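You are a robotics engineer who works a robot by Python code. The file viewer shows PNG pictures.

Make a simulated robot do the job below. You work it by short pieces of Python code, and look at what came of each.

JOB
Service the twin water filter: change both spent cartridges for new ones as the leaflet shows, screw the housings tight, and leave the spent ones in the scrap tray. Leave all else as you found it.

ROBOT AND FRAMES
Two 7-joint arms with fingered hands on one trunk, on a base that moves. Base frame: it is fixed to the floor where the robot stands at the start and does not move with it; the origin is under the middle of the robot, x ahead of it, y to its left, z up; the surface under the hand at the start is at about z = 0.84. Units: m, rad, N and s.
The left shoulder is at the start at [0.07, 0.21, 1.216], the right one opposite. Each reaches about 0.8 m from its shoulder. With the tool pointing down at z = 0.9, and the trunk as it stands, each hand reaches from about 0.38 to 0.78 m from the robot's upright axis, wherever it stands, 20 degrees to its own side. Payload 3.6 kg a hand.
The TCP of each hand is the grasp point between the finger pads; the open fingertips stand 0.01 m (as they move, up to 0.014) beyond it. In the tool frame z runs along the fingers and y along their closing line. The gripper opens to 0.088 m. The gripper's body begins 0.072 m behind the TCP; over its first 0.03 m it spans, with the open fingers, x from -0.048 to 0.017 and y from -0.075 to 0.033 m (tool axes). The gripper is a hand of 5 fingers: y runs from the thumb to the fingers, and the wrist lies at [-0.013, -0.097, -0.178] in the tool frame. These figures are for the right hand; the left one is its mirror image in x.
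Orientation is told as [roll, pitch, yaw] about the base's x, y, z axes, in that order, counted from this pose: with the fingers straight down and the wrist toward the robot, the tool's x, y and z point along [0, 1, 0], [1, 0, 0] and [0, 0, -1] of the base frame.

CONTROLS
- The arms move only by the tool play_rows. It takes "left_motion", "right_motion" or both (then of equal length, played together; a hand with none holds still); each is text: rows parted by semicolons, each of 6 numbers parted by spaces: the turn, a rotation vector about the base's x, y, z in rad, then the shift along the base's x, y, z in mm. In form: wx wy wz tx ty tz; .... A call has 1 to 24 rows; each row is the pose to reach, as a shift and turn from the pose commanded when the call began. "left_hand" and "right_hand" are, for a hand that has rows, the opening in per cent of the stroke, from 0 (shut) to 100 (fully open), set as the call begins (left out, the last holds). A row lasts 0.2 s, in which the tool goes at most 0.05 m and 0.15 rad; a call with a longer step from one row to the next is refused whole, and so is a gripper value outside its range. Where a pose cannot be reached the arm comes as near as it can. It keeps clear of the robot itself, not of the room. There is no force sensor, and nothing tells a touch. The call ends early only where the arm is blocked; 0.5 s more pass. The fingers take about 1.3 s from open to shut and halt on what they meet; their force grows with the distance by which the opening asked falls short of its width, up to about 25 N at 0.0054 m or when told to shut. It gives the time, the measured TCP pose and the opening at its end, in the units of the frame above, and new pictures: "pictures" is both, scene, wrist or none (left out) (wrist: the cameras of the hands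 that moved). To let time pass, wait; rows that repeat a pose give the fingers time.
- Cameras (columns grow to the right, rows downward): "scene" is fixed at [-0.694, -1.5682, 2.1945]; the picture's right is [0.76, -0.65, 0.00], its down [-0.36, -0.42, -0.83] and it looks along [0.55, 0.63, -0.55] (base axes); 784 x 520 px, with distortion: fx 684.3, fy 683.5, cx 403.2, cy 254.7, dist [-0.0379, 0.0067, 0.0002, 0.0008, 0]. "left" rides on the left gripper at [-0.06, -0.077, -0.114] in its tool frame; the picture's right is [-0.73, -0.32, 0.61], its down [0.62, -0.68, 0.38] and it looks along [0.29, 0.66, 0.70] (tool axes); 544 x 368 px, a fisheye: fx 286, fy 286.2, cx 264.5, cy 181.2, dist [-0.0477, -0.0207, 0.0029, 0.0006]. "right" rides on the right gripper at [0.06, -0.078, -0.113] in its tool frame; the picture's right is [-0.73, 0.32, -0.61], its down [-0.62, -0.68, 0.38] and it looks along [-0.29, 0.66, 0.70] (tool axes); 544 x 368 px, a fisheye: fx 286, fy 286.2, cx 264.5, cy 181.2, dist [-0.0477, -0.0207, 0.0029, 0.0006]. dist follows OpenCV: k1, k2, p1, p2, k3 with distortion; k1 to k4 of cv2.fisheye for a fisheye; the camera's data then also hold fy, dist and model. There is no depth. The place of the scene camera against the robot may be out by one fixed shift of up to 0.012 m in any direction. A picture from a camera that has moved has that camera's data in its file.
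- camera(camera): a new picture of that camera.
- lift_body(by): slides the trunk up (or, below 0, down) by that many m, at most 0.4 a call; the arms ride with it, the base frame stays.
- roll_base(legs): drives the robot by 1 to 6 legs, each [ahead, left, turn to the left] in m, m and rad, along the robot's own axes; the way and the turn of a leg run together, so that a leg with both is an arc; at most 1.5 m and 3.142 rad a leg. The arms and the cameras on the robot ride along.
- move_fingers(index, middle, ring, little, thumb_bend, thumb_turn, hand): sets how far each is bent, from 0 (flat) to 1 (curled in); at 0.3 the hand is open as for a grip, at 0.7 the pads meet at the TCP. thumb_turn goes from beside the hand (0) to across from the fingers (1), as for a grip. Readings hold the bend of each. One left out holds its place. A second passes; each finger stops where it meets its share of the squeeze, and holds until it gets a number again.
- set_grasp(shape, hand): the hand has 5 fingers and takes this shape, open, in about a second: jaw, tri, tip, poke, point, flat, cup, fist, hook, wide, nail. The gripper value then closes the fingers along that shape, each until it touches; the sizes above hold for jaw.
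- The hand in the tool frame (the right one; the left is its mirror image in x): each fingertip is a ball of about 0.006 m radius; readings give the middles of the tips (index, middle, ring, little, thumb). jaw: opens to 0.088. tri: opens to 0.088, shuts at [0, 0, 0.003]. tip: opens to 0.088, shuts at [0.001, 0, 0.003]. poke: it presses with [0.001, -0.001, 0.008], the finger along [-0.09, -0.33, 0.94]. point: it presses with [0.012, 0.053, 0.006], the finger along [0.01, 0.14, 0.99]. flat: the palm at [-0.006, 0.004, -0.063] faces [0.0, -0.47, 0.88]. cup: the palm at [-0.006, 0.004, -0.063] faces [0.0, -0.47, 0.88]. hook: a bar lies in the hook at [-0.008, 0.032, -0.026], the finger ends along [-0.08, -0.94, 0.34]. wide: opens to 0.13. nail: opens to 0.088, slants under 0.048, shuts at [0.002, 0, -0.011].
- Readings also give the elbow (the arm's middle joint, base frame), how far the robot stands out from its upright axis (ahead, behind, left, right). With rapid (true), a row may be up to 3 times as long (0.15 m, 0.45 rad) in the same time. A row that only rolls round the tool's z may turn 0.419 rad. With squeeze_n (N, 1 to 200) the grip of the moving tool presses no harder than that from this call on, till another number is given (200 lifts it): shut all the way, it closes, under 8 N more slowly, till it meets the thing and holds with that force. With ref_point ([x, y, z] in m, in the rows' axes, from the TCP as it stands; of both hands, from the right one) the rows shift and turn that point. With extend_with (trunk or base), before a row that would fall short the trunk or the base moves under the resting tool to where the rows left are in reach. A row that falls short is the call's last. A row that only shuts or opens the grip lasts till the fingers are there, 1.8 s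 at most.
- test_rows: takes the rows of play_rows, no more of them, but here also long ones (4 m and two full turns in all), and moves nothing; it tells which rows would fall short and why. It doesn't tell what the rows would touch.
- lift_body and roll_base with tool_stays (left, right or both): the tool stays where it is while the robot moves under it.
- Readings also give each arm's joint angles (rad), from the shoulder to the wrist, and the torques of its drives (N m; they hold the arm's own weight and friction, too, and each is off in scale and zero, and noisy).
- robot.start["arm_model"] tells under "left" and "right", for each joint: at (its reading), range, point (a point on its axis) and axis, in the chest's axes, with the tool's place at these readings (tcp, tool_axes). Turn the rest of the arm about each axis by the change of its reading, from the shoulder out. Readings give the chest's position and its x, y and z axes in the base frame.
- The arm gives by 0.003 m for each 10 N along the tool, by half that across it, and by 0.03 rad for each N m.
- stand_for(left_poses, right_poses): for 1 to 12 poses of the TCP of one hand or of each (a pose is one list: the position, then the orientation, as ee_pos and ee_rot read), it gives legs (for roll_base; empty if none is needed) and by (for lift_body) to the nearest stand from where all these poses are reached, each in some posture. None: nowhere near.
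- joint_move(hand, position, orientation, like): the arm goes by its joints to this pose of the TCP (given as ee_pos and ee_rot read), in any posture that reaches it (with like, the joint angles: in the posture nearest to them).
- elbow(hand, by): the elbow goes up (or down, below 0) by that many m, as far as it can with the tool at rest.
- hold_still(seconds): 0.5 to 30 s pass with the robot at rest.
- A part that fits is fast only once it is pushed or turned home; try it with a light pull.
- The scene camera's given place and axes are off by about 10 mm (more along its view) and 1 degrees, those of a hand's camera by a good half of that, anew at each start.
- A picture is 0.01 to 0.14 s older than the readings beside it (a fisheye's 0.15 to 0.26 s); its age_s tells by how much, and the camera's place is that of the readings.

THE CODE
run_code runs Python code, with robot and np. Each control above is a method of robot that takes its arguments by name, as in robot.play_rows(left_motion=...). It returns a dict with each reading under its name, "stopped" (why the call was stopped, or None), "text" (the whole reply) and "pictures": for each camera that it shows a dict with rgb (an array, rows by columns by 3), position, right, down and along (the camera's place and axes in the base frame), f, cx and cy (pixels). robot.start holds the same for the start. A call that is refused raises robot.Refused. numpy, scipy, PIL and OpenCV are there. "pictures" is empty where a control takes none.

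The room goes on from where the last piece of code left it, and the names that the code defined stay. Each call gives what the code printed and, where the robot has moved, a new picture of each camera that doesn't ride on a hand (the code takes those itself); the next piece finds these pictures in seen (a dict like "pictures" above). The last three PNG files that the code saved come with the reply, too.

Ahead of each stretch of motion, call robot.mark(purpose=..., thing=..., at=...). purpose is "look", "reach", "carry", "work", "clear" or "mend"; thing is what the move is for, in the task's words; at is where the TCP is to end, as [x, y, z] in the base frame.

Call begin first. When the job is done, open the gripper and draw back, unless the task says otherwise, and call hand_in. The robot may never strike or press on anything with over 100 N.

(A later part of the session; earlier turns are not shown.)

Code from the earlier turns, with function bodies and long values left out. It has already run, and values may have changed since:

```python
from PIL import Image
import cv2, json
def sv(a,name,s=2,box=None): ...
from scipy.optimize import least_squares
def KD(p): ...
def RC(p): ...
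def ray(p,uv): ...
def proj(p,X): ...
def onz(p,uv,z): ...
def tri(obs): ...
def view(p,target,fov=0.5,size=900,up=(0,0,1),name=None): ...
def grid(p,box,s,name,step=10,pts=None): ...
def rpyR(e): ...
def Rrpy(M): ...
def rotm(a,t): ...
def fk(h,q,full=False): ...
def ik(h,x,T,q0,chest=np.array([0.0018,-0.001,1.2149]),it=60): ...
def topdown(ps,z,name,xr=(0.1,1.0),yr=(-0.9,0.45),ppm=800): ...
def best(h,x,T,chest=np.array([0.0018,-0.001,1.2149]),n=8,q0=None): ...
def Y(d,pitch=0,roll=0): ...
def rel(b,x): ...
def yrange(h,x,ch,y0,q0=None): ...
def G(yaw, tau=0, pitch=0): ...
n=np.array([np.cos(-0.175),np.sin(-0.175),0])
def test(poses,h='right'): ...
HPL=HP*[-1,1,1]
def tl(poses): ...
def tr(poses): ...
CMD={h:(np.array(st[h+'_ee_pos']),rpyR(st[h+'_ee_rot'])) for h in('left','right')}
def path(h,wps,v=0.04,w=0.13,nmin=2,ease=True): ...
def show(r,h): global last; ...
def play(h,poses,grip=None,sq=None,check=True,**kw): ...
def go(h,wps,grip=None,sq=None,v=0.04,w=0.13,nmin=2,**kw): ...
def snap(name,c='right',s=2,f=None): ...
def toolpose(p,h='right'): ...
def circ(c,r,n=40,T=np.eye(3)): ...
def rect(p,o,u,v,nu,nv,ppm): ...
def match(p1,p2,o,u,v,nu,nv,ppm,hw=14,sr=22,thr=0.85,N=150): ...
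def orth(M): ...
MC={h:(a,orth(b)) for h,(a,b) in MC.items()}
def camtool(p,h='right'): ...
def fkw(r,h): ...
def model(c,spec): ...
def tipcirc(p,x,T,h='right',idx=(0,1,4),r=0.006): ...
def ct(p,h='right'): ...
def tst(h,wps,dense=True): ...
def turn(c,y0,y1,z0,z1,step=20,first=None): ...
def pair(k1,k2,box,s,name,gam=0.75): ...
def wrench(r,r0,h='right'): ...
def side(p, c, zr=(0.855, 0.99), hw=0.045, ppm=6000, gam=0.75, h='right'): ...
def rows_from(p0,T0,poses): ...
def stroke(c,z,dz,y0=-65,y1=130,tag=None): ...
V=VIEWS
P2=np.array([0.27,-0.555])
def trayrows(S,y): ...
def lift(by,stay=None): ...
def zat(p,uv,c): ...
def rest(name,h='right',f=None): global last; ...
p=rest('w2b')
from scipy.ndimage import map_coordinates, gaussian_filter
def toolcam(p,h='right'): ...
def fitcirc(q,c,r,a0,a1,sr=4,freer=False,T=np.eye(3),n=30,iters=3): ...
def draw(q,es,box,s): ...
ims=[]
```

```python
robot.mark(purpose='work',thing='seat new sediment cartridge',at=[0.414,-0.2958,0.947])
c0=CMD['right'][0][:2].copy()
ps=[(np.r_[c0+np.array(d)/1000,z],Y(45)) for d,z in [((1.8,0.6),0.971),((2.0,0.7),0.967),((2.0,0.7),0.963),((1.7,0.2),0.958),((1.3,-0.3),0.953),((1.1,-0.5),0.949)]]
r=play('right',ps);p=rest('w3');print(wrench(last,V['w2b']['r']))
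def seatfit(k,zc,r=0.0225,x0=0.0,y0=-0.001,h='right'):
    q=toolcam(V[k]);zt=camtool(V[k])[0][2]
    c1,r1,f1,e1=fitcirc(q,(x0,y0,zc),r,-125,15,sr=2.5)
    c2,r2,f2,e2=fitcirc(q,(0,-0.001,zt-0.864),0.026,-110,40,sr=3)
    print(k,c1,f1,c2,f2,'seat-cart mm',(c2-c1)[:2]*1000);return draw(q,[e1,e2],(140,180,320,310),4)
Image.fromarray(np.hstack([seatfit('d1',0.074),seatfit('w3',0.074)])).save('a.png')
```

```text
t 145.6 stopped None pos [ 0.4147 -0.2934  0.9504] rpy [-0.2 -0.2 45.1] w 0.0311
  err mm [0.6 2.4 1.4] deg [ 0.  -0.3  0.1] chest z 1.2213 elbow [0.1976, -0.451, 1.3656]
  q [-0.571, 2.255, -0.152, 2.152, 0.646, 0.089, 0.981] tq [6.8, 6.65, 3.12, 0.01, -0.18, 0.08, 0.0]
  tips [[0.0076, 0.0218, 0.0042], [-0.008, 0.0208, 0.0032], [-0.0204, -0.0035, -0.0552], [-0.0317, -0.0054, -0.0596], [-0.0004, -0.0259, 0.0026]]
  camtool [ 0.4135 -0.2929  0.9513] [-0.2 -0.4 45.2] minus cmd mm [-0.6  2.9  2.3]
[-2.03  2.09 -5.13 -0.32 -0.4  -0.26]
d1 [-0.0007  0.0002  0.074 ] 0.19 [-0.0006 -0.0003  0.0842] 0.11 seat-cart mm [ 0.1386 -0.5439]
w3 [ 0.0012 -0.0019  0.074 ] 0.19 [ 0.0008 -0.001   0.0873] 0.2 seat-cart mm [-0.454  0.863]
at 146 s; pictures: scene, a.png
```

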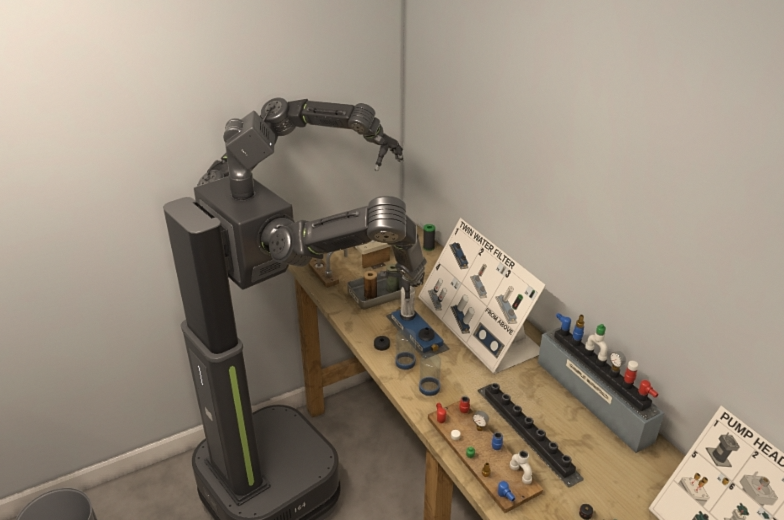

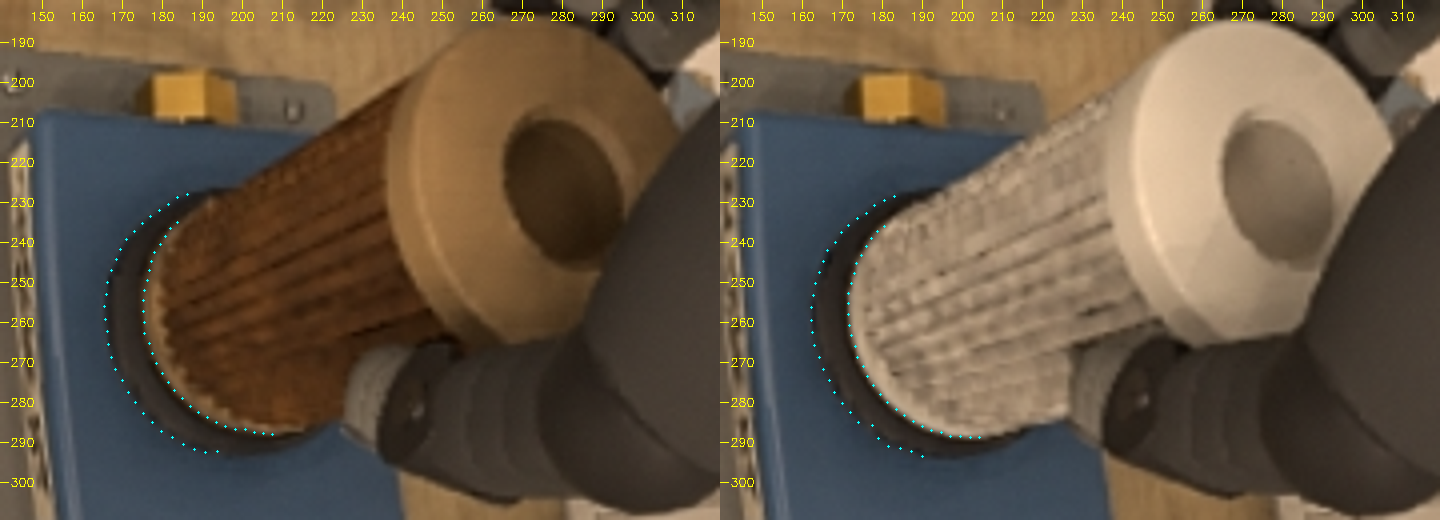

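```python
c1=CMD['right'][0][:2]+[-0.0003,0]
r=play('right',[(np.r_[c1,z],Y(45)) for z in (0.9465,0.944,0.944)]);p=snap('w4');ct(p);print(wrench(last,V['w2b']['r']))
Image.fromarray(np.hstack([seatfit('w3',0.074),seatfit('w4',0.074)])).save('a.png')
```

```text
t 146.8 stopped None pos [ 0.4122 -0.2932  0.95  ] rpy [-0.3 -0.6 45.1] w 0.0314
  err mm [-1.6  2.6  6. ] deg [ 0.2 -0.6  0.1] chest z 1.2209 elbow [0.1996, -0.4539, 1.3623]
  q [-0.576, 2.244, -0.148, 2.15, 0.642, 0.084, 0.977] tq [2.44, 5.73, 0.18, 0.88, -0.24, -0.44, -0.02]
  tips [[0.0064, 0.022, 0.0029], [-0.008, 0.0208, 0.0032], [-0.0204, -0.0035, -0.0552], [-0.0317, -0.0054, -0.0596], [-0.0004, -0.0259, 0.0026]]
  camtool [ 0.413  -0.2918  0.9493] [-0.2 -0.5 45.3] minus cmd mm [-0.8  4.   5.3]
[ -0.23   4.29 -18.59  -0.47   0.11  -0.1 ]
w3 [ 0.0012 -0.0019  0.074 ] 0.19 [ 0.0008 -0.001   0.0873] 0.2 seat-cart mm [-0.454  0.863]
w4 [ 0.0009 -0.0017  0.074 ] 0.2 [ 0.0006 -0.0013  0.0853] 0.15 seat-cart mm [-0.2817  0.417 ]
at 147 s; pictures: scene, a.png
```

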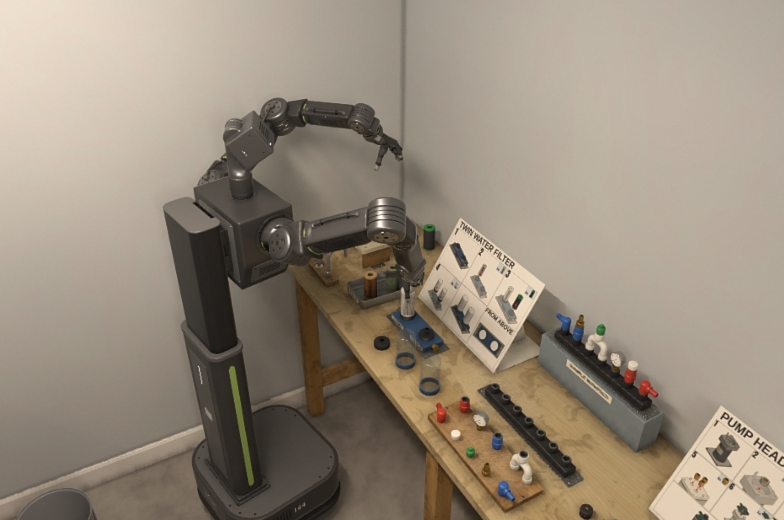

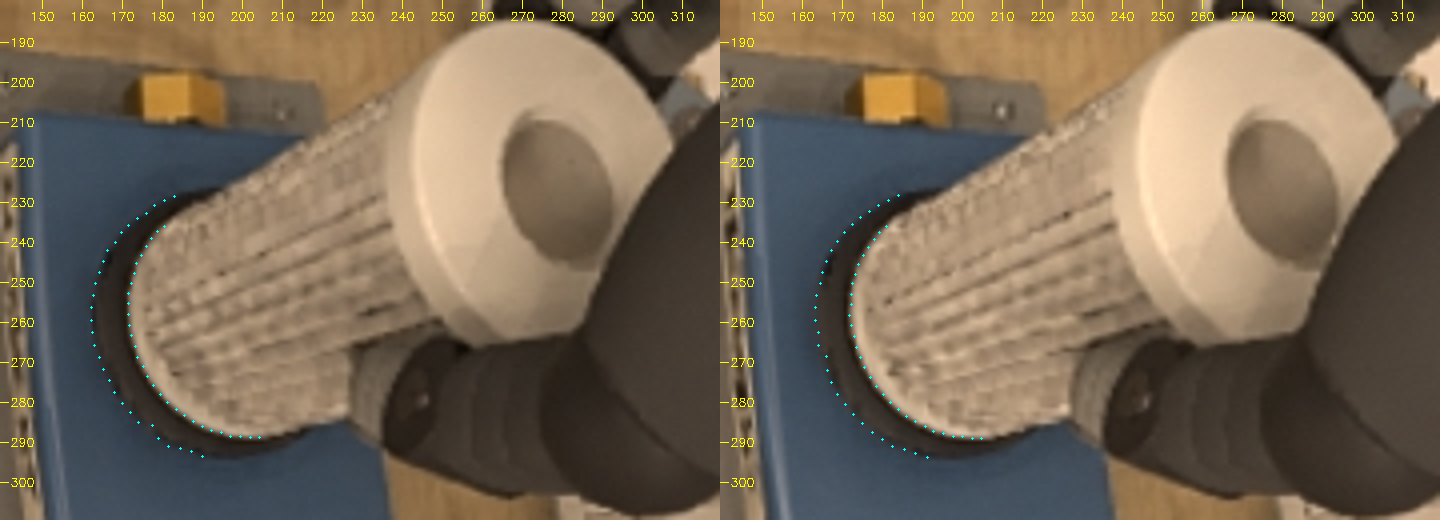

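```python
robot.mark(purpose='clear',thing='new sediment cartridge',at=[0.413,-0.296,0.995])
r=play('right',[(np.r_[c1,0.9485],Y(45))]*4+[(np.r_[c1,0.965],Y(45)),(np.r_[c1,0.992],Y(45))],grip=82)
p=snap('w5',f='a.png');ct(p)
grid(V['c5'],(270,0,420,150),6,'b.png')
grid(V['l0'],(0,110,260,260),4,'c.png')
```

```text
t 148.6 stopped None pos [ 0.4128 -0.2945  0.9918] rpy [-0.2 -0.3 45.1] w 0.0739
  err mm [-1.   1.3 -0.2] deg [ 0.1 -0.3  0.1] chest z 1.2197 elbow [0.1888, -0.4244, 1.4103]
  q [-0.428, 2.388, -0.248, 2.19, 0.679, 0.188, 1.045] tq [8.16, 7.7, 3.85, -1.72, 0.02, 0.39, 0.12]
  tips [[0.0068, 0.0422, 0.0044], [-0.0075, 0.0414, 0.0047], [-0.0212, -0.0061, -0.0469], [-0.0311, -0.0065, -0.0528], [-0.0003, -0.0435, 0.0022]]
  camtool [ 0.4112 -0.2934  0.991 ] [-0.2 -0.2 45.3] minus cmd mm [-2.6  2.4 -1. ]
at 149 s; pictures: scene, a.png, b.png, c.png
```

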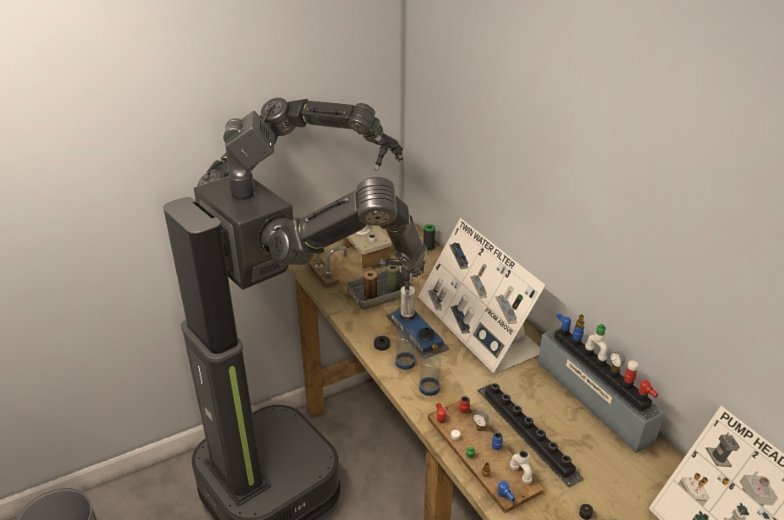

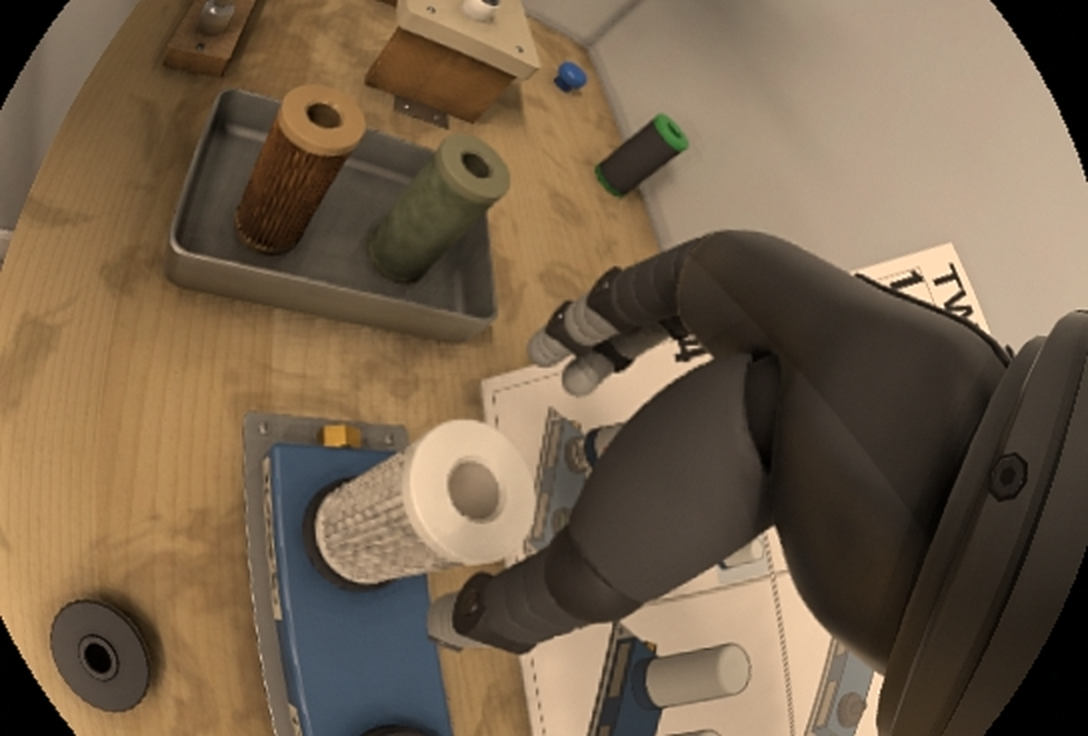

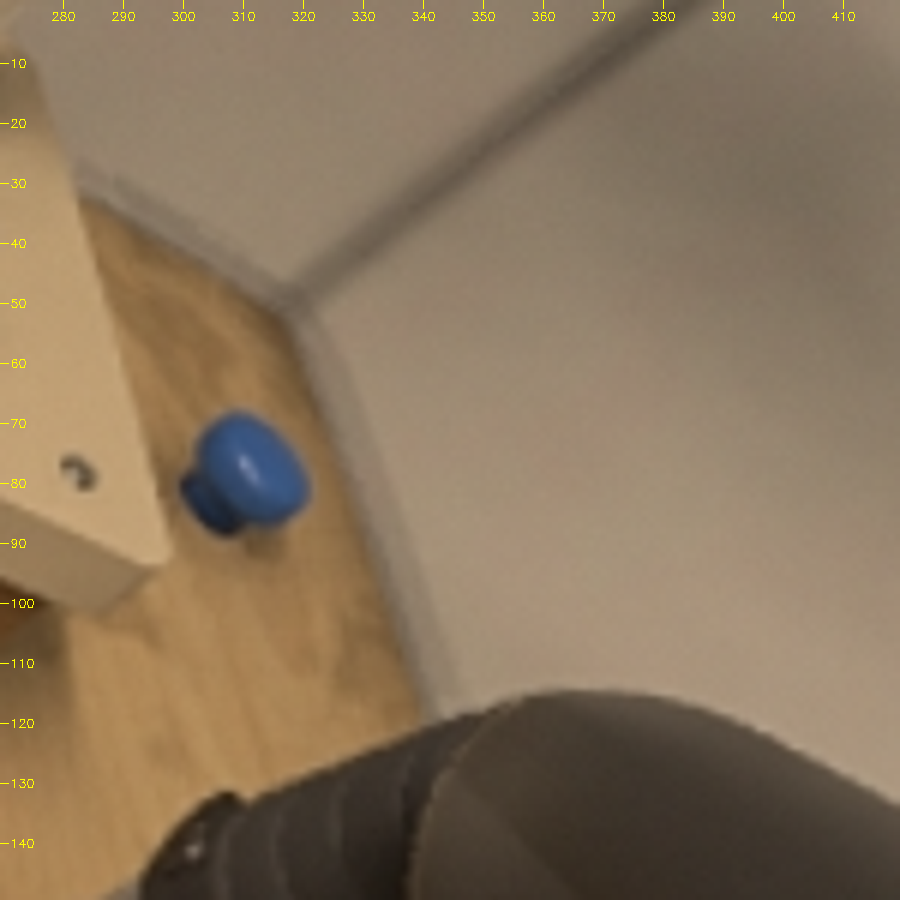

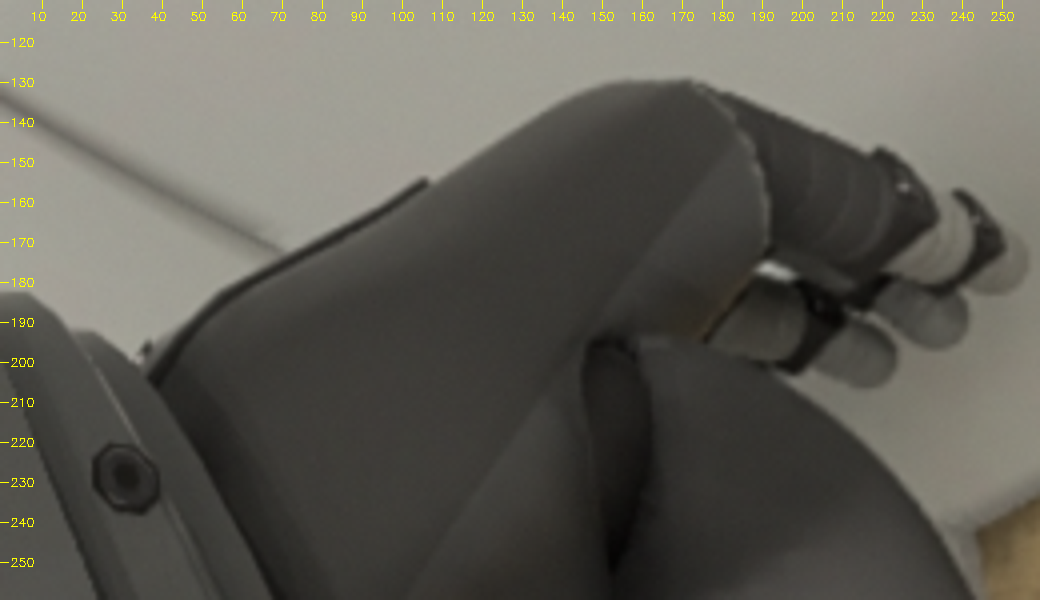

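```python
obs=[(V['l0'],(0,134)),(V['l0'],(68,171)),(V['c5'],(350,24)),(V['c5'],(378,3)),(V['d3'],(430,122)),(V['d3'],(525,64)),(V['h1'],(460,135)),(V['h1'],(535,91))]
A_=np.zeros((2,2));b_=np.zeros(2)
for p,uv in obs:
    o,d=ray(p,uv);d=d[:2]/np.linalg.norm(d[:2]);M=np.eye(2)-np.outer(d,d);A_+=M;b_+=M@o[:2]
cor=np.linalg.solve(A_,b_);print('corner',cor)
Cc=tri([(V['l0'],(335.3,190.7)),(V['w5'],(335.5,66)),(V['d0'],(350.5,54.5))]);print('carbon top',Cc)
Cc=Cc[0];print('wall dist by corner',(cor-Cc[:2])@n[:2])
for p,uv in [(V['c5'],(333,97)),(V['c5'],(338,97)),(V['l0'],(300,213)),(V['l0'],(360,178)),(V['l0'],(358,174))]: print((onz(p,uv,0.84)-Cc)@n)
print('left elbow/hand now',last['left_ee_pos'],last['left_ee_rot'],last['left_elbow'],last['robot x, y, heading'],last['stands out'])
CMD['left']=(np.array([0.5689,-0.0141,1.2372]),rpyR([0,0,0]))
def Lplan(sh,tau,yc,yb):
    sh=np.array(sh);C_=np.r_[Cc[:2],0.912]-sh;B_=np.array([0.392,-0.403,0.947])-sh;Tc=G(yc,tau);Tb=G(yb,tau)
    a=[(C_+[-0.06,0,0.13],G(yc*0.8,tau*0.8)),(C_+[-0.01,0,0.04],Tc),(C_,Tc)]
    b=[(C_+[-0.03,0,0.06],Tc),(np.array([0.52,-0.13,1.05])-sh,G((yc+yb)/2,tau)),(np.array([0.42,-0.33,1.055])-sh,Tb),(B_+[0,0,0.08],Tb),(B_+[0,0,0.03],Tb),(B_,Tb)]
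    return tst('left',a),tst('left',a+b),int(((HPL@Tc.T)@n).max()*1000)
for sh in [(0.04,-0.08,0),(0.04,-0.13,0),(0.06,-0.16,0)]:
    for tau,yc,yb in [(0,-10,-70),(0,40,-40),(0,-90,-90),(15,-80,-100),(25,-85,-110),(-15,35,-30),(-25,35,-25)]:
        print(sh,tau,yc,yb,Lplan(sh,tau,yc,yb))
```

```text
corner [0.9238 0.3228]
carbon top (array([ 0.7566, -0.0107,  0.9259]), [0.0002, 0.0004, 0.0002])
wall dist by corner 0.10659359755206606
0.06455925828185208
0.0853699387943897
0.04677207163843468
0.04743076637580745
0.05814248954523522
left elbow/hand now [0.5701, -0.013, 1.2365] [0.001, 0.002, -0.001] [0.3323, 0.2569, 1.3731] [0.0012, -0.0034, -0.003] [0.633, 0.267, 0.321, 0.5]
(0.04, -0.08, 0) 0 -10 -70 ('ok', 'ok', 52)
(0.04, -0.08, 0) 0 40 -40 ('FAIL at [0.717 0.069 0.912] yaw 40: (row 9: the arm is stretched; short by 0.016 m and 0.0 rad', 'FAIL at [ 0.352 -0.323  1.029] yaw -40: (row 12: joint 2 at its end ; short by 0.024 m and 0.0 rad', 44)
(0.04, -0.08, 0) 0 -90 -90 ('FAIL at [0.687 0.069 0.993] yaw -82: (row 11: the arm is stretched; short by 0.019 m and 0.052 rad', 'FAIL at [0.705 0.069 0.957] yaw -88: (row 6: the arm is stretched; short by 0.058 m and 0.175 rad', 56)
(0.04, -0.08, 0) 15 -80 -100 ('FAIL at [0.717 0.069 0.912] yaw -80: (row 12: the arm is stretched; short by 0.021 m and 0.0 rad', 'FAIL at [ 0.352 -0.323  1.029] yaw -99: (row 14: the arm would meet the other arm; short by 0.016 m and 0.0 rad', 55)
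(0.04, -0.08, 0) 25 -85 -110 ('ok', 'FAIL at [ 0.352 -0.323  1.029] yaw -109: (row 14: the arm would meet the other arm; short by 0.013 m and 0.0 rad', 48)
(0.04, -0.08, 0) -15 35 -30 ('ok', 'ok', 41)
(0.04, -0.08, 0) -25 35 -25 ('ok', 'ok', 40)
(0.04, -0.13, 0) 0 -10 -70 ('ok', 'ok', 52)
(0.04, -0.13, 0) 0 40 -40 ('ok', 'ok', 44)
(0.04, -0.13, 0) 0 -90 -90 ('FAIL at [0.687 0.119 0.993] yaw -82: (row 11: joint 6 at its end ; short by 0.018 m and 0.052 rad', 'FAIL at [0.705 0.119 0.957] yaw -88: (row 6: joint 6 at its end ; short by 0.055 m and 0.157 rad', 56)
(0.04, -0.13, 0) 15 -80 -100 ('FAIL at [0.717 0.119 0.912] yaw -80: (row 12: the arm is stretched; short by 0.017 m and 0.0 rad', 'ok', 55)
(0.04, -0.13, 0) 25 -85 -110 ('ok', 'ok', 48)
(0.04, -0.13, 0) -15 35 -30 ('ok', 'ok', 41)
(0.04, -0.13, 0) -25 35 -25 ('ok', 'ok', 40)
(0.06, -0.16, 0) 0 -10 -70 ('ok', 'ok', 52)
(0.06, -0.16, 0) 0 40 -40 ('ok', 'ok', 44)
(0.06, -0.16, 0) 0 -90 -90 ('FAIL at [0.686 0.149 0.953] yaw -89: (row 12: joint 6 at its end ; short by 0.04 m and 0.105 rad', 'FAIL at [0.685 0.149 0.957] yaw -88: (row 6: joint 6 at its end ; short by 0.033 m and 0.087 rad', 56)
(0.06, -0.16, 0) 15 -80 -100 ('ok', 'ok', 55)
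(0.06, -0.16, 0) 25 -85 -110 ('ok', 'ok', 48)
(0.06, -0.16, 0) -15 35 -30 ('ok', 'ok', 41)
(0.06, -0.16, 0) -25 35 -25 ('ok', 'ok', 40)
at 149 s; pictures: scene
```

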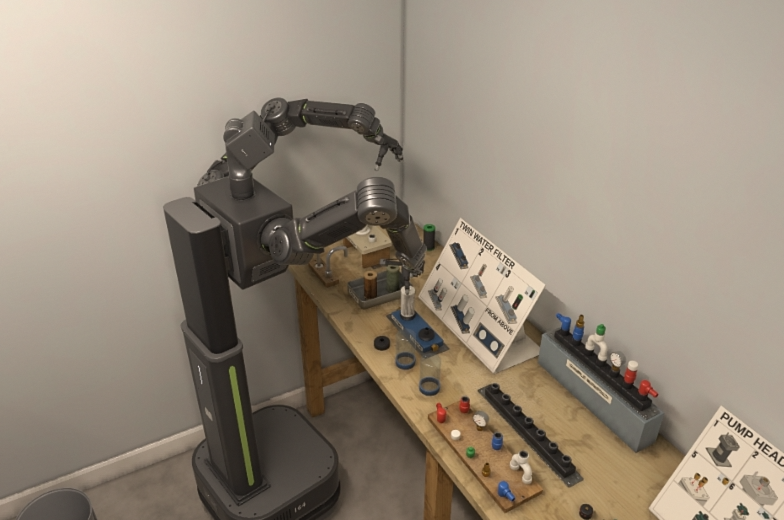

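```python
sh=(0.05,-0.13,0)
for yc,yb in [(20,-55),(30,-55),(20,-70)]: print(Lplan(sh,0,yc,yb))
robot.mark(purpose='clear',thing='new sediment cartridge',at=[0.27,-0.555,0.985])
go('right',[((0.36,-0.40,0.997),Y(42)),(np.r_[P2,0.985],Y(35))],v=0.045)
p=rest('h7',f='a.png')
```

```text
('ok', 'ok', 52)
('ok', 'ok', 49)
('ok', 'ok', 52)
t 150.8 stopped None pos [ 0.2687 -0.5531  0.9865] rpy [ 0.1 -0.4 35.2] w 0.0739
  err mm [-1.3  1.9  1.5] deg [ 0.3 -0.3  0.2] chest z 1.2205 elbow [0.0924, -0.4618, 1.3941]
  q [-0.073, 2.257, -1.162, 1.744, 0.515, 0.833, 0.838] tq [3.23, 13.61, 2.56, -2.68, 0.13, 0.31, 0.13]
  tips [[0.0068, 0.0422, 0.0044], [-0.0075, 0.0414, 0.0047], [-0.0213, -0.0061, -0.0456], [-0.0311, -0.0072, -0.0522], [-0.0003, -0.0435, 0.0022]]
  camtool [ 0.27   -0.5529  0.9865] [-0.  -0.3 35.3] minus cmd mm [-0.   2.1  1.5]
at 151 s; pictures: scene, a.png
```

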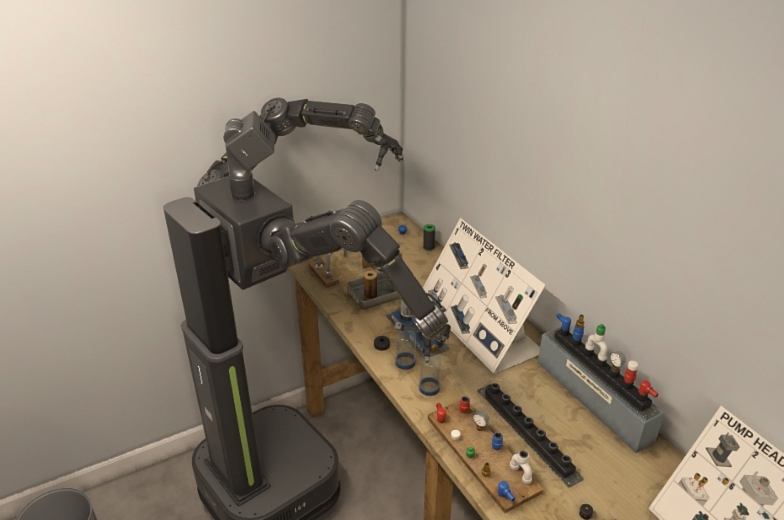

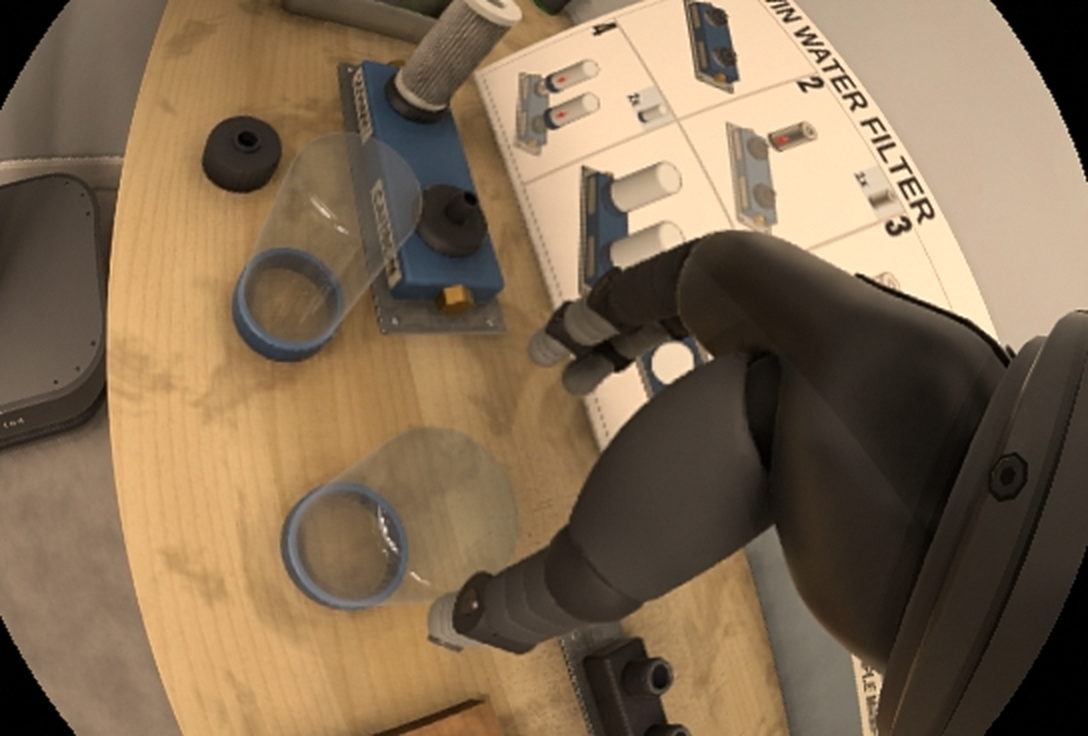

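```python
robot.mark(purpose='reach',thing='new carbon cartridge',at=[0.757,-0.011,0.913])
b0=np.array(last['robot x, y, heading']);before=last
r=robot.roll_base(legs=[[0.05,-0.13,0]]);last=r
print(r['text'][:1800])
```

```text
time: 153.4
left_ee_pos: [0.6194, -0.143, 1.2365]
left_ee_rot: [0.0, 0.001, -0.001]
left_grip_width: 0.0876
left_shape: jaw
left_bend: [0.3, 0.3, 0.3, 0.3, 0.3, 0.97]
left_fingertips: [[-0.0055, 0.0487, 0.0024], [0.0092, 0.0507, 0.003], [0.0226, 0.0492, 0.0003], [0.0353, 0.0484, -0.0162], [-0.0002, -0.0512, 0.0014]]
left_joint angles: [2.107, 0.248, -1.688, 1.426, 1.485, -1.414, 1.19]
left_joint torques: [15.19, 0.78, 5.77, -3.07, -0.41, 0.23, 0.0]
left_elbow: [0.3838, 0.1261, 1.3762]
right_ee_pos: [0.3191, -0.6835, 0.9863]
right_ee_rot: [-0.002, -0.003, 0.614]
right_grip_width: 0.0739
right_shape: tri
right_bend: [0.37, 0.37, 0.95, 0.96, 0.37, 0.98]
right_fingertips: [[0.0068, 0.0422, 0.0044], [-0.0075, 0.0414, 0.0047], [-0.0213, -0.0061, -0.0456], [-0.0311, -0.0072, -0.0522], [-0.0003, -0.0435, 0.0022]]
right_joint angles: [-0.073, 2.26, -1.162, 1.747, 0.515, 0.827, 0.838]
right_joint torques: [3.15, 12.58, 2.52, -2.86, 0.11, 0.45, 0.13]
right_elbow: [0.1419, -0.5948, 1.3935]
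trunk travel left (down, up): [-0.757, 0.183]
robot x, y, heading: [0.0516, -0.1326, -0.001]
stands out: [0.632, 0.267, 0.322, 0.671]
chest position: [0.0538, -0.1318, 1.2207]
chest axes: [[1.0, 0.0, -0.0018], [0.0, 1.0, 0.0009], [0.0018, -0.0009, 1.0]]
at 153 s; pictures: scene
```

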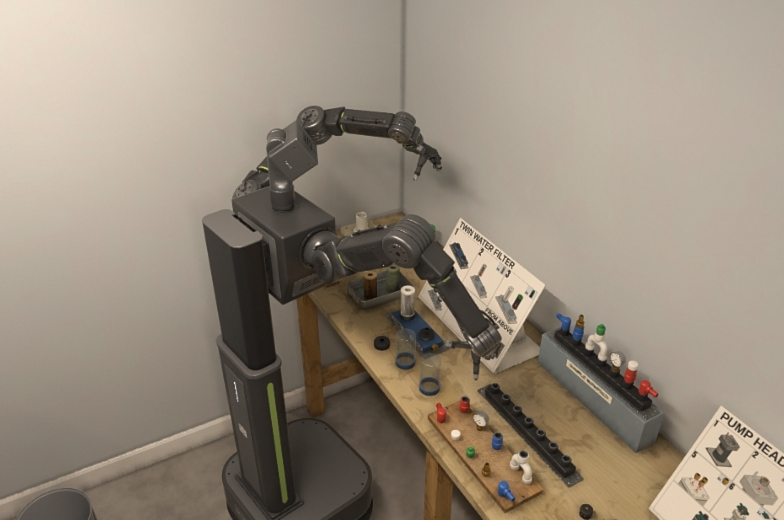

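```python
CMD['right']=(CMD['right'][0]+[0.0504,-0.130,0],CMD['right'][1])
CMD['left']=(np.array([0.6195,-0.1435,1.2368]),rpyR([0,0,0]))
p=snap('l1','left');ct(p,'left')
r=robot.set_grasp(shape='tri',hand='left');last=r
go('left',[((0.70,-0.05,1.08),Y(15)),((0.735,-0.012,0.975),Y(25))],grip=70,v=0.045)
p=rest('l2','left',f='a.png')
sv(V['l1']['rgb'],'b.png')
```

```text
camtool [ 0.6172 -0.1425  1.2351] [ 0.1 -0.  -0.1] minus cmd mm [-2.3  1.  -1.7]
t 156.7 stopped None pos [ 0.7342 -0.0123  0.9733] rpy [ 0.   0.2 24.8] w 0.0596
  err mm [-0.8 -0.3 -1.7] deg [-0.1  0.2 -0.2] chest z 1.2247 elbow [0.4228, 0.1373, 1.2473]
  q [1.686, 0.267, -2.054, 1.131, 1.187, -1.075, 1.511] tq [18.24, -0.63, 5.21, -1.92, -0.57, 0.09, 0.14]
  tips [[-0.0066, 0.0367, 0.0037], [0.0073, 0.0375, 0.0033], [0.02, -0.0057, -0.0463], [0.0296, -0.0067, -0.0521], [0.0005, -0.0371, 0.0015]]
  camtool [ 0.7333 -0.0119  0.9726] [ 0.1  0.2 24.8] minus cmd mm [-1.7  0.1 -2.4]
at 157 s; pictures: scene, a.png, b.png
```

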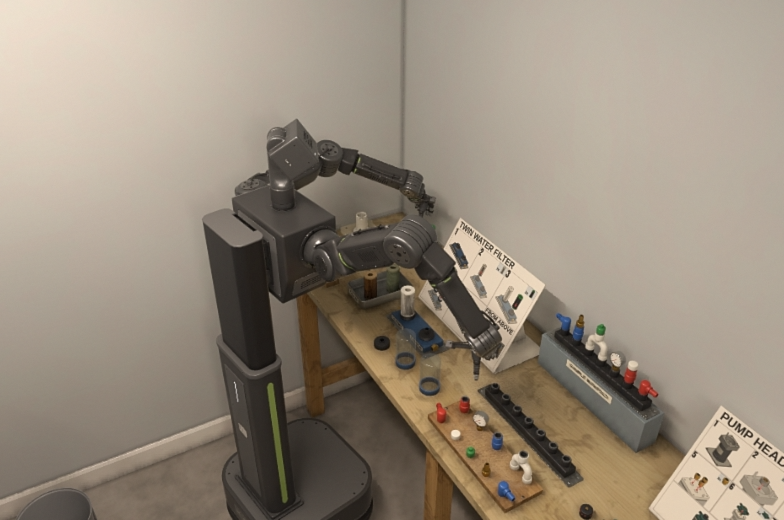

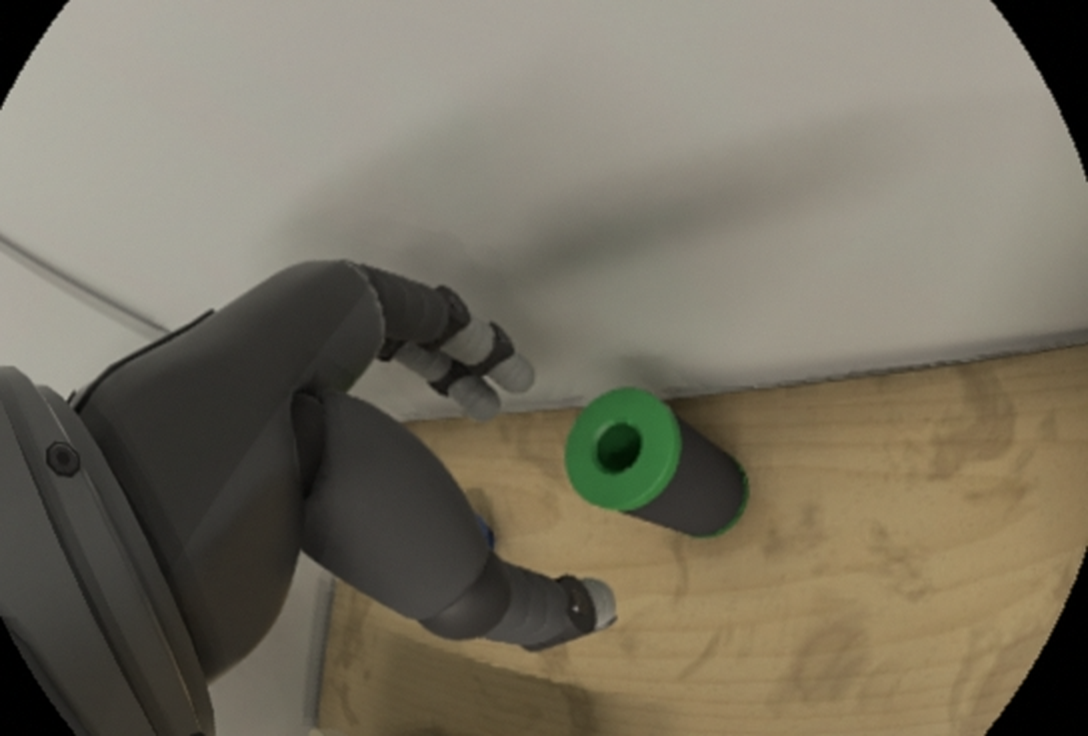

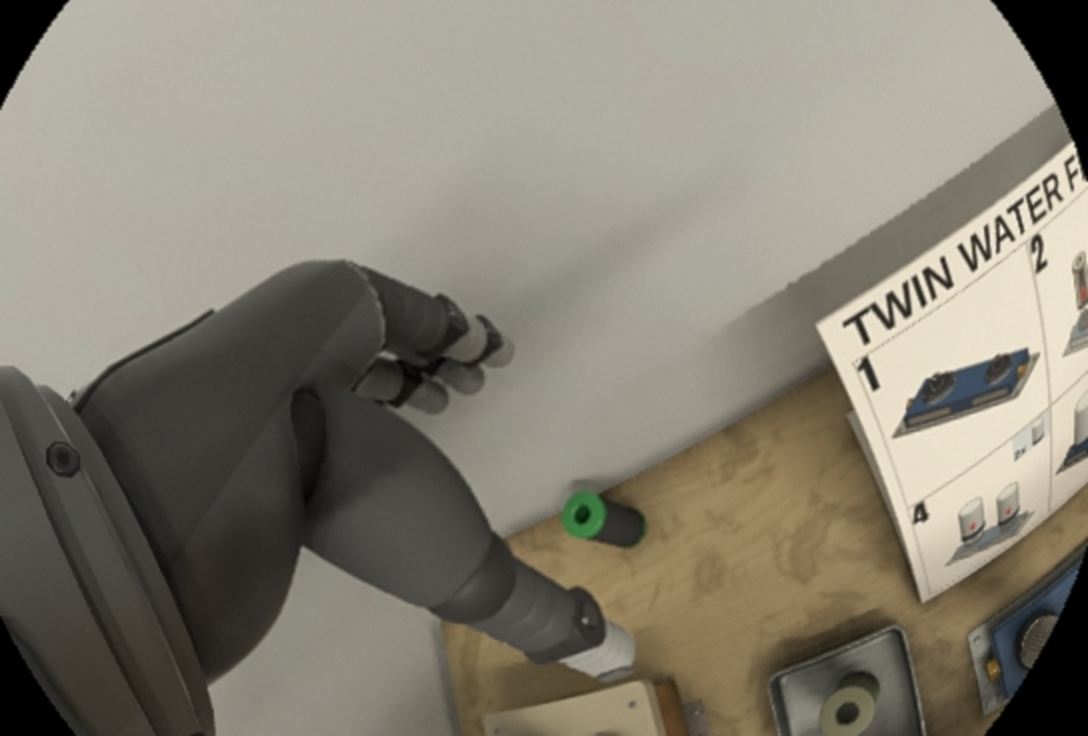

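```python
obs+=[(V['l2'],(0,118.5)),(V['l2'],(78,163))]*2
A_=np.zeros((2,2));b_=np.zeros(2)
for p,uv in obs:
    o,d=ray(p,uv);d=d[:2]/np.linalg.norm(d[:2]);M=np.eye(2)-np.outer(d,d);A_+=M;b_+=M@o[:2]
cor=np.linalg.solve(A_,b_);print('corner',cor,'wall dist',(cor-Cc[:2])@n[:2])
p=V['l2']
print(tri([(V['l0'],(335.3,190.7)),(V['l1'],(291.5,256.7)),(p,(307.5,222.5))]))
for uv in [(250,206),(360,196),(450,184),(535,171)]: X=onz(p,uv,0.84);print(X,(X-Cc)@n)
x,T=camtool(p,'left')
pb=dict(p);pb['rgb']=(255*(p['rgb']/255.)**0.7).astype(np.uint8)
grid(pb,(200,140,390,330),6,'a.png',pts=np.vstack([tipcirc(p,x,T,'left'),circ((0.7566,-0.0107,0.93),0.0215),circ((0.7566,-0.0107,0.93),0.009),circ((0.7566,-0.0107,0.84),0.0215)]))
```

```text
corner [0.8635 0.2672] wall dist 0.05691291203545007
(array([ 0.7556, -0.0111,  0.9265]), [0.0006, 0.001, 0.0014])
[0.8281 0.1143 0.84  ] 0.048658307587321425
[ 0.8024 -0.0253  0.84  ] 0.047653443758796606
[ 0.7873 -0.1156  0.84  ] 0.04847276801369978
[ 0.7699 -0.2115  0.84  ] 0.04812993773178452
at 157 s; pictures: a.png
```

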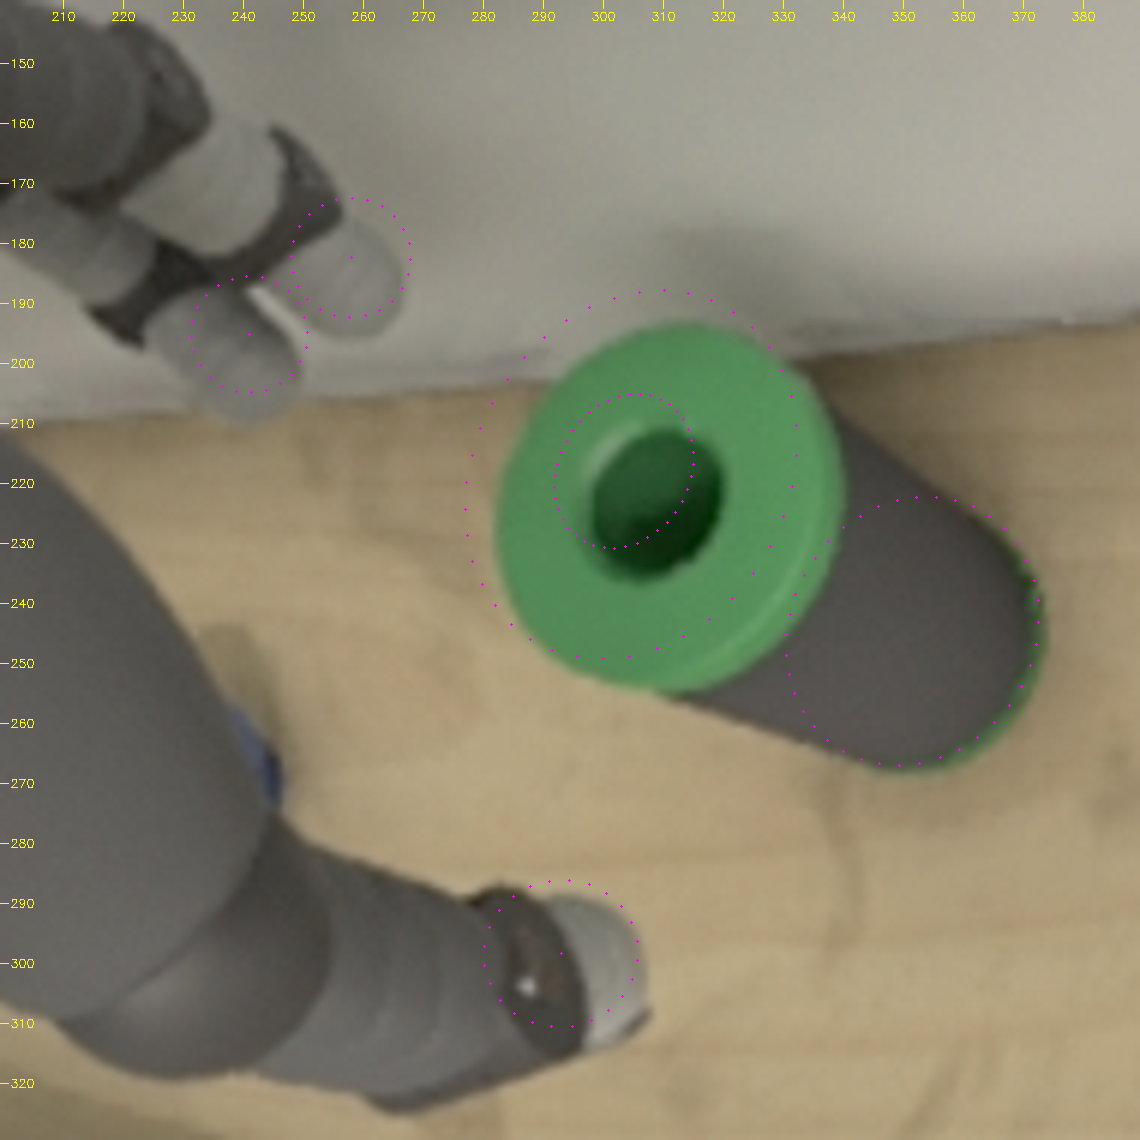

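```python
cC=np.array([0.7575,-0.0125,0.9145])
wp=[((0.7555,-0.0125,0.952),Y(35)),(cC+[0,0,0.022],Y(38)),(cC,Y(38))]
print(tst('left',wp))
go('left',wp,grip=68,v=0.02)
p=rest('l3','left');x,T=camtool(p,'left')
pb=dict(p);pb['rgb']=(255*(p['rgb']/255.)**0.7).astype(np.uint8)
grid(pb,(180,130,390,330),5.5,'a.png',pts=np.vstack([tipcirc(p,x,T,'left'),circ(x+T@[0,0,-0.014],0.0215),circ(x+T@[0,0,-0.014],0.009),circ(x+T@[0,0,0.074],0.0215)]))
```

```text
ok
t 159.4 stopped None pos [ 0.7561 -0.0111  0.9146] rpy [ 0.1 -0.1 38.3] w 0.0582
  err mm [-1.4  1.4  0.1] deg [ 0.1 -0.1  0.3] chest z 1.2246 elbow [0.4275, 0.0742, 1.1864]
  q [1.492, 0.063, -2.037, 0.7, 1.19, -1.103, 1.557] tq [19.38, -0.06, 3.59, -2.17, -0.49, 0.01, 0.07]
  tips [[-0.007, 0.0359, 0.004], [0.0073, 0.0362, 0.0039], [0.02, -0.0057, -0.0463], [0.0296, -0.0067, -0.0521], [0.0, -0.0366, 0.0024]]
  camtool [ 0.7554 -0.0128  0.9148] [ 0.1  0.  38.2] minus cmd mm [-2.1 -0.3  0.3]
at 160 s; pictures: scene, a.png
```

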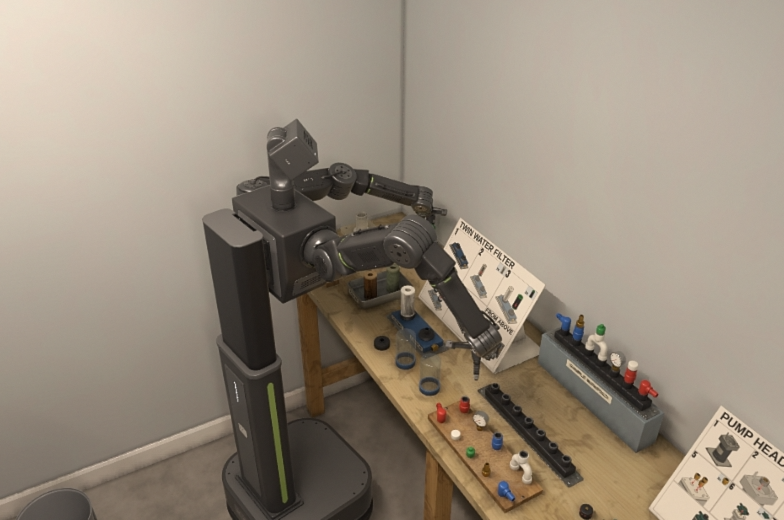

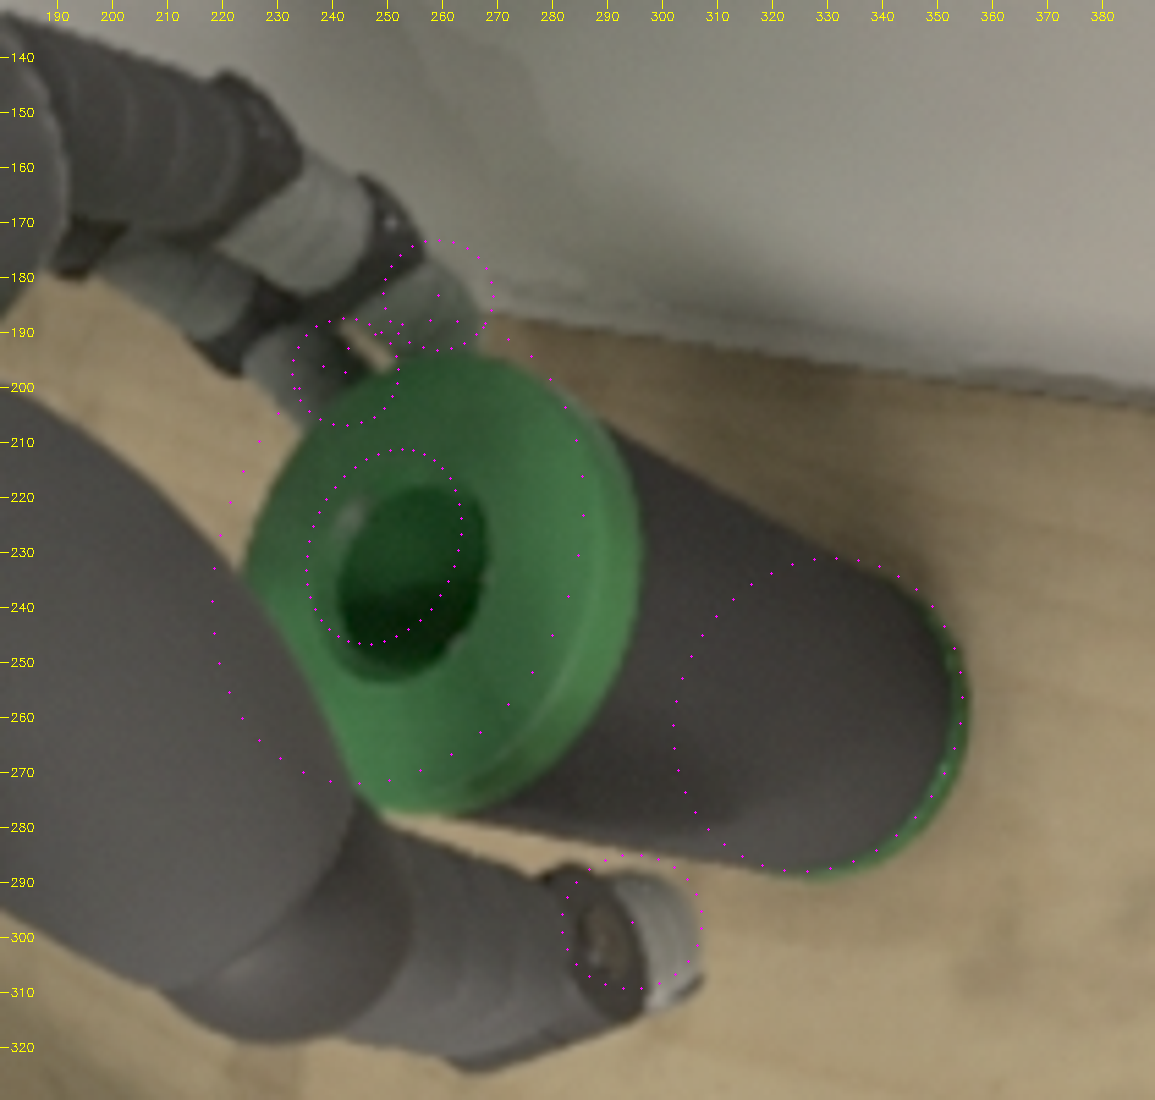

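```python
def edges(p,c,r,a0,a1,sr,h='left'):
    x,T=camtool(p,h);q=toolcam(p,h);return fitcirc(q,c,r,a0,a1,sr=sr,n=24)
E={}
ims=[]
for k in ['l2','l3']:
    p=V[k];x,T=camtool(p,'left');q=toolcam(p,'left')
    ct_=T.T@(onz(p,(307.8,222.7) if k=='l2' else (253,233.5),0.926)-x);cb_=T.T@(np.array([0.7556,-0.0115,0.84])-x)
    a=fitcirc(q,ct_,0.0215,(-20 if k=='l2' else 25),125,sr=3,n=24);b=fitcirc(q,cb_,0.022,175,290,sr=3,n=24);c=fitcirc(q,ct_+[0,0,0.005],0.022,175,290,sr=3,n=24)
    print(k,a[:3],b[:3],c[:3]);E[k]=(a[3],b[3],c[3]);ims.append(draw(q,E[k],(210,170,390,300),4))
Image.fromarray(np.hstack(ims)).save('a.png')
```

```text
l2 (array([-0.009 ,  0.0187,  0.0465]), 0.0215, 0.2) (array([-0.0084,  0.0201,  0.1325]), 0.022, 0.24) (array([-0.0083,  0.0191,  0.0515]), 0.022, 0.19)
l3 (array([ 0.0001, -0.002 , -0.0112]), 0.0215, 0.29) (array([ 0.0002, -0.0013,  0.0748]), 0.022, 0.19) (array([ 0.0009, -0.0019, -0.0062]), 0.022, 0.11)
at 160 s; pictures: a.png
```

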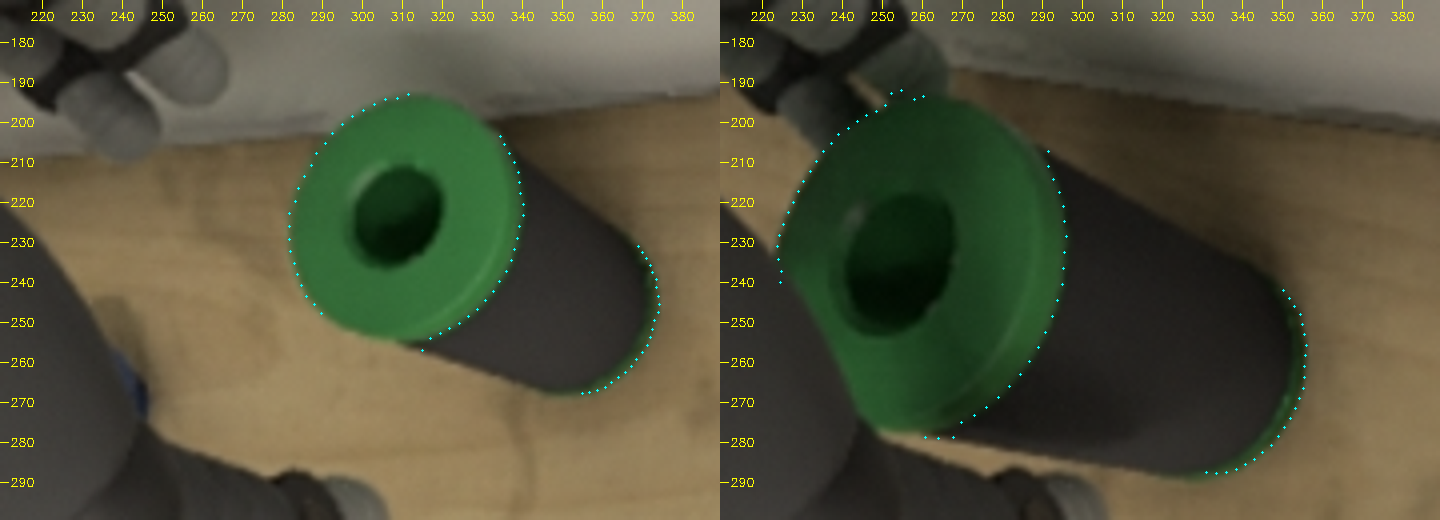

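```python
cC=np.array([0.7578,-0.0132,0.912])
r=play('left',[(cC,Y(38))]*6,grip=0,sq=18)
p=snap('l4','left');ct(p,'left')
cBL=np.array([0.3935,-0.4035,0.947])
wp=[(cC+[-0.004,0,0.03],Y(36)),((0.69,-0.03,1.02),Y(15)),((0.52,-0.14,1.055),Y(-25)),((0.415,-0.33,1.058),Y(-52)),(np.r_[cBL[:2]+[0,0.004],1.025],Y(-60)),(np.r_[cBL[:2],0.975],Y(-60))]
print(tst('left',wp+[(cBL-[0,0,0.005],Y(-60))]),len(path('left',wp,0.045)))
sv(p['rgb'],'a.png')
```

```text
t 161.7 stopped None pos [ 0.756  -0.0124  0.9131] rpy [ 0.1  0.  38.3] w 0.0325
  err mm [-1.8  0.8  1.1] deg [0.  0.  0.3] chest z 1.2246 elbow [0.4237, 0.0714, 1.1846]
  q [1.485, 0.058, -2.035, 0.691, 1.189, -1.101, 1.557] tq [19.01, -0.9, 3.43, -2.68, -0.49, 0.08, -0.03]
  tips [[-0.0076, 0.0248, 0.0027], [0.0071, 0.0222, 0.0036], [0.0205, -0.0055, -0.0503], [0.0298, -0.0075, -0.0545], [0.0001, -0.024, 0.0018]]
  camtool [ 0.7552 -0.0117  0.9108] [ 0.2 -0.  38.1] minus cmd mm [-2.6  1.5 -1.2]
ok 18
at 162 s; pictures: scene, a.png
```

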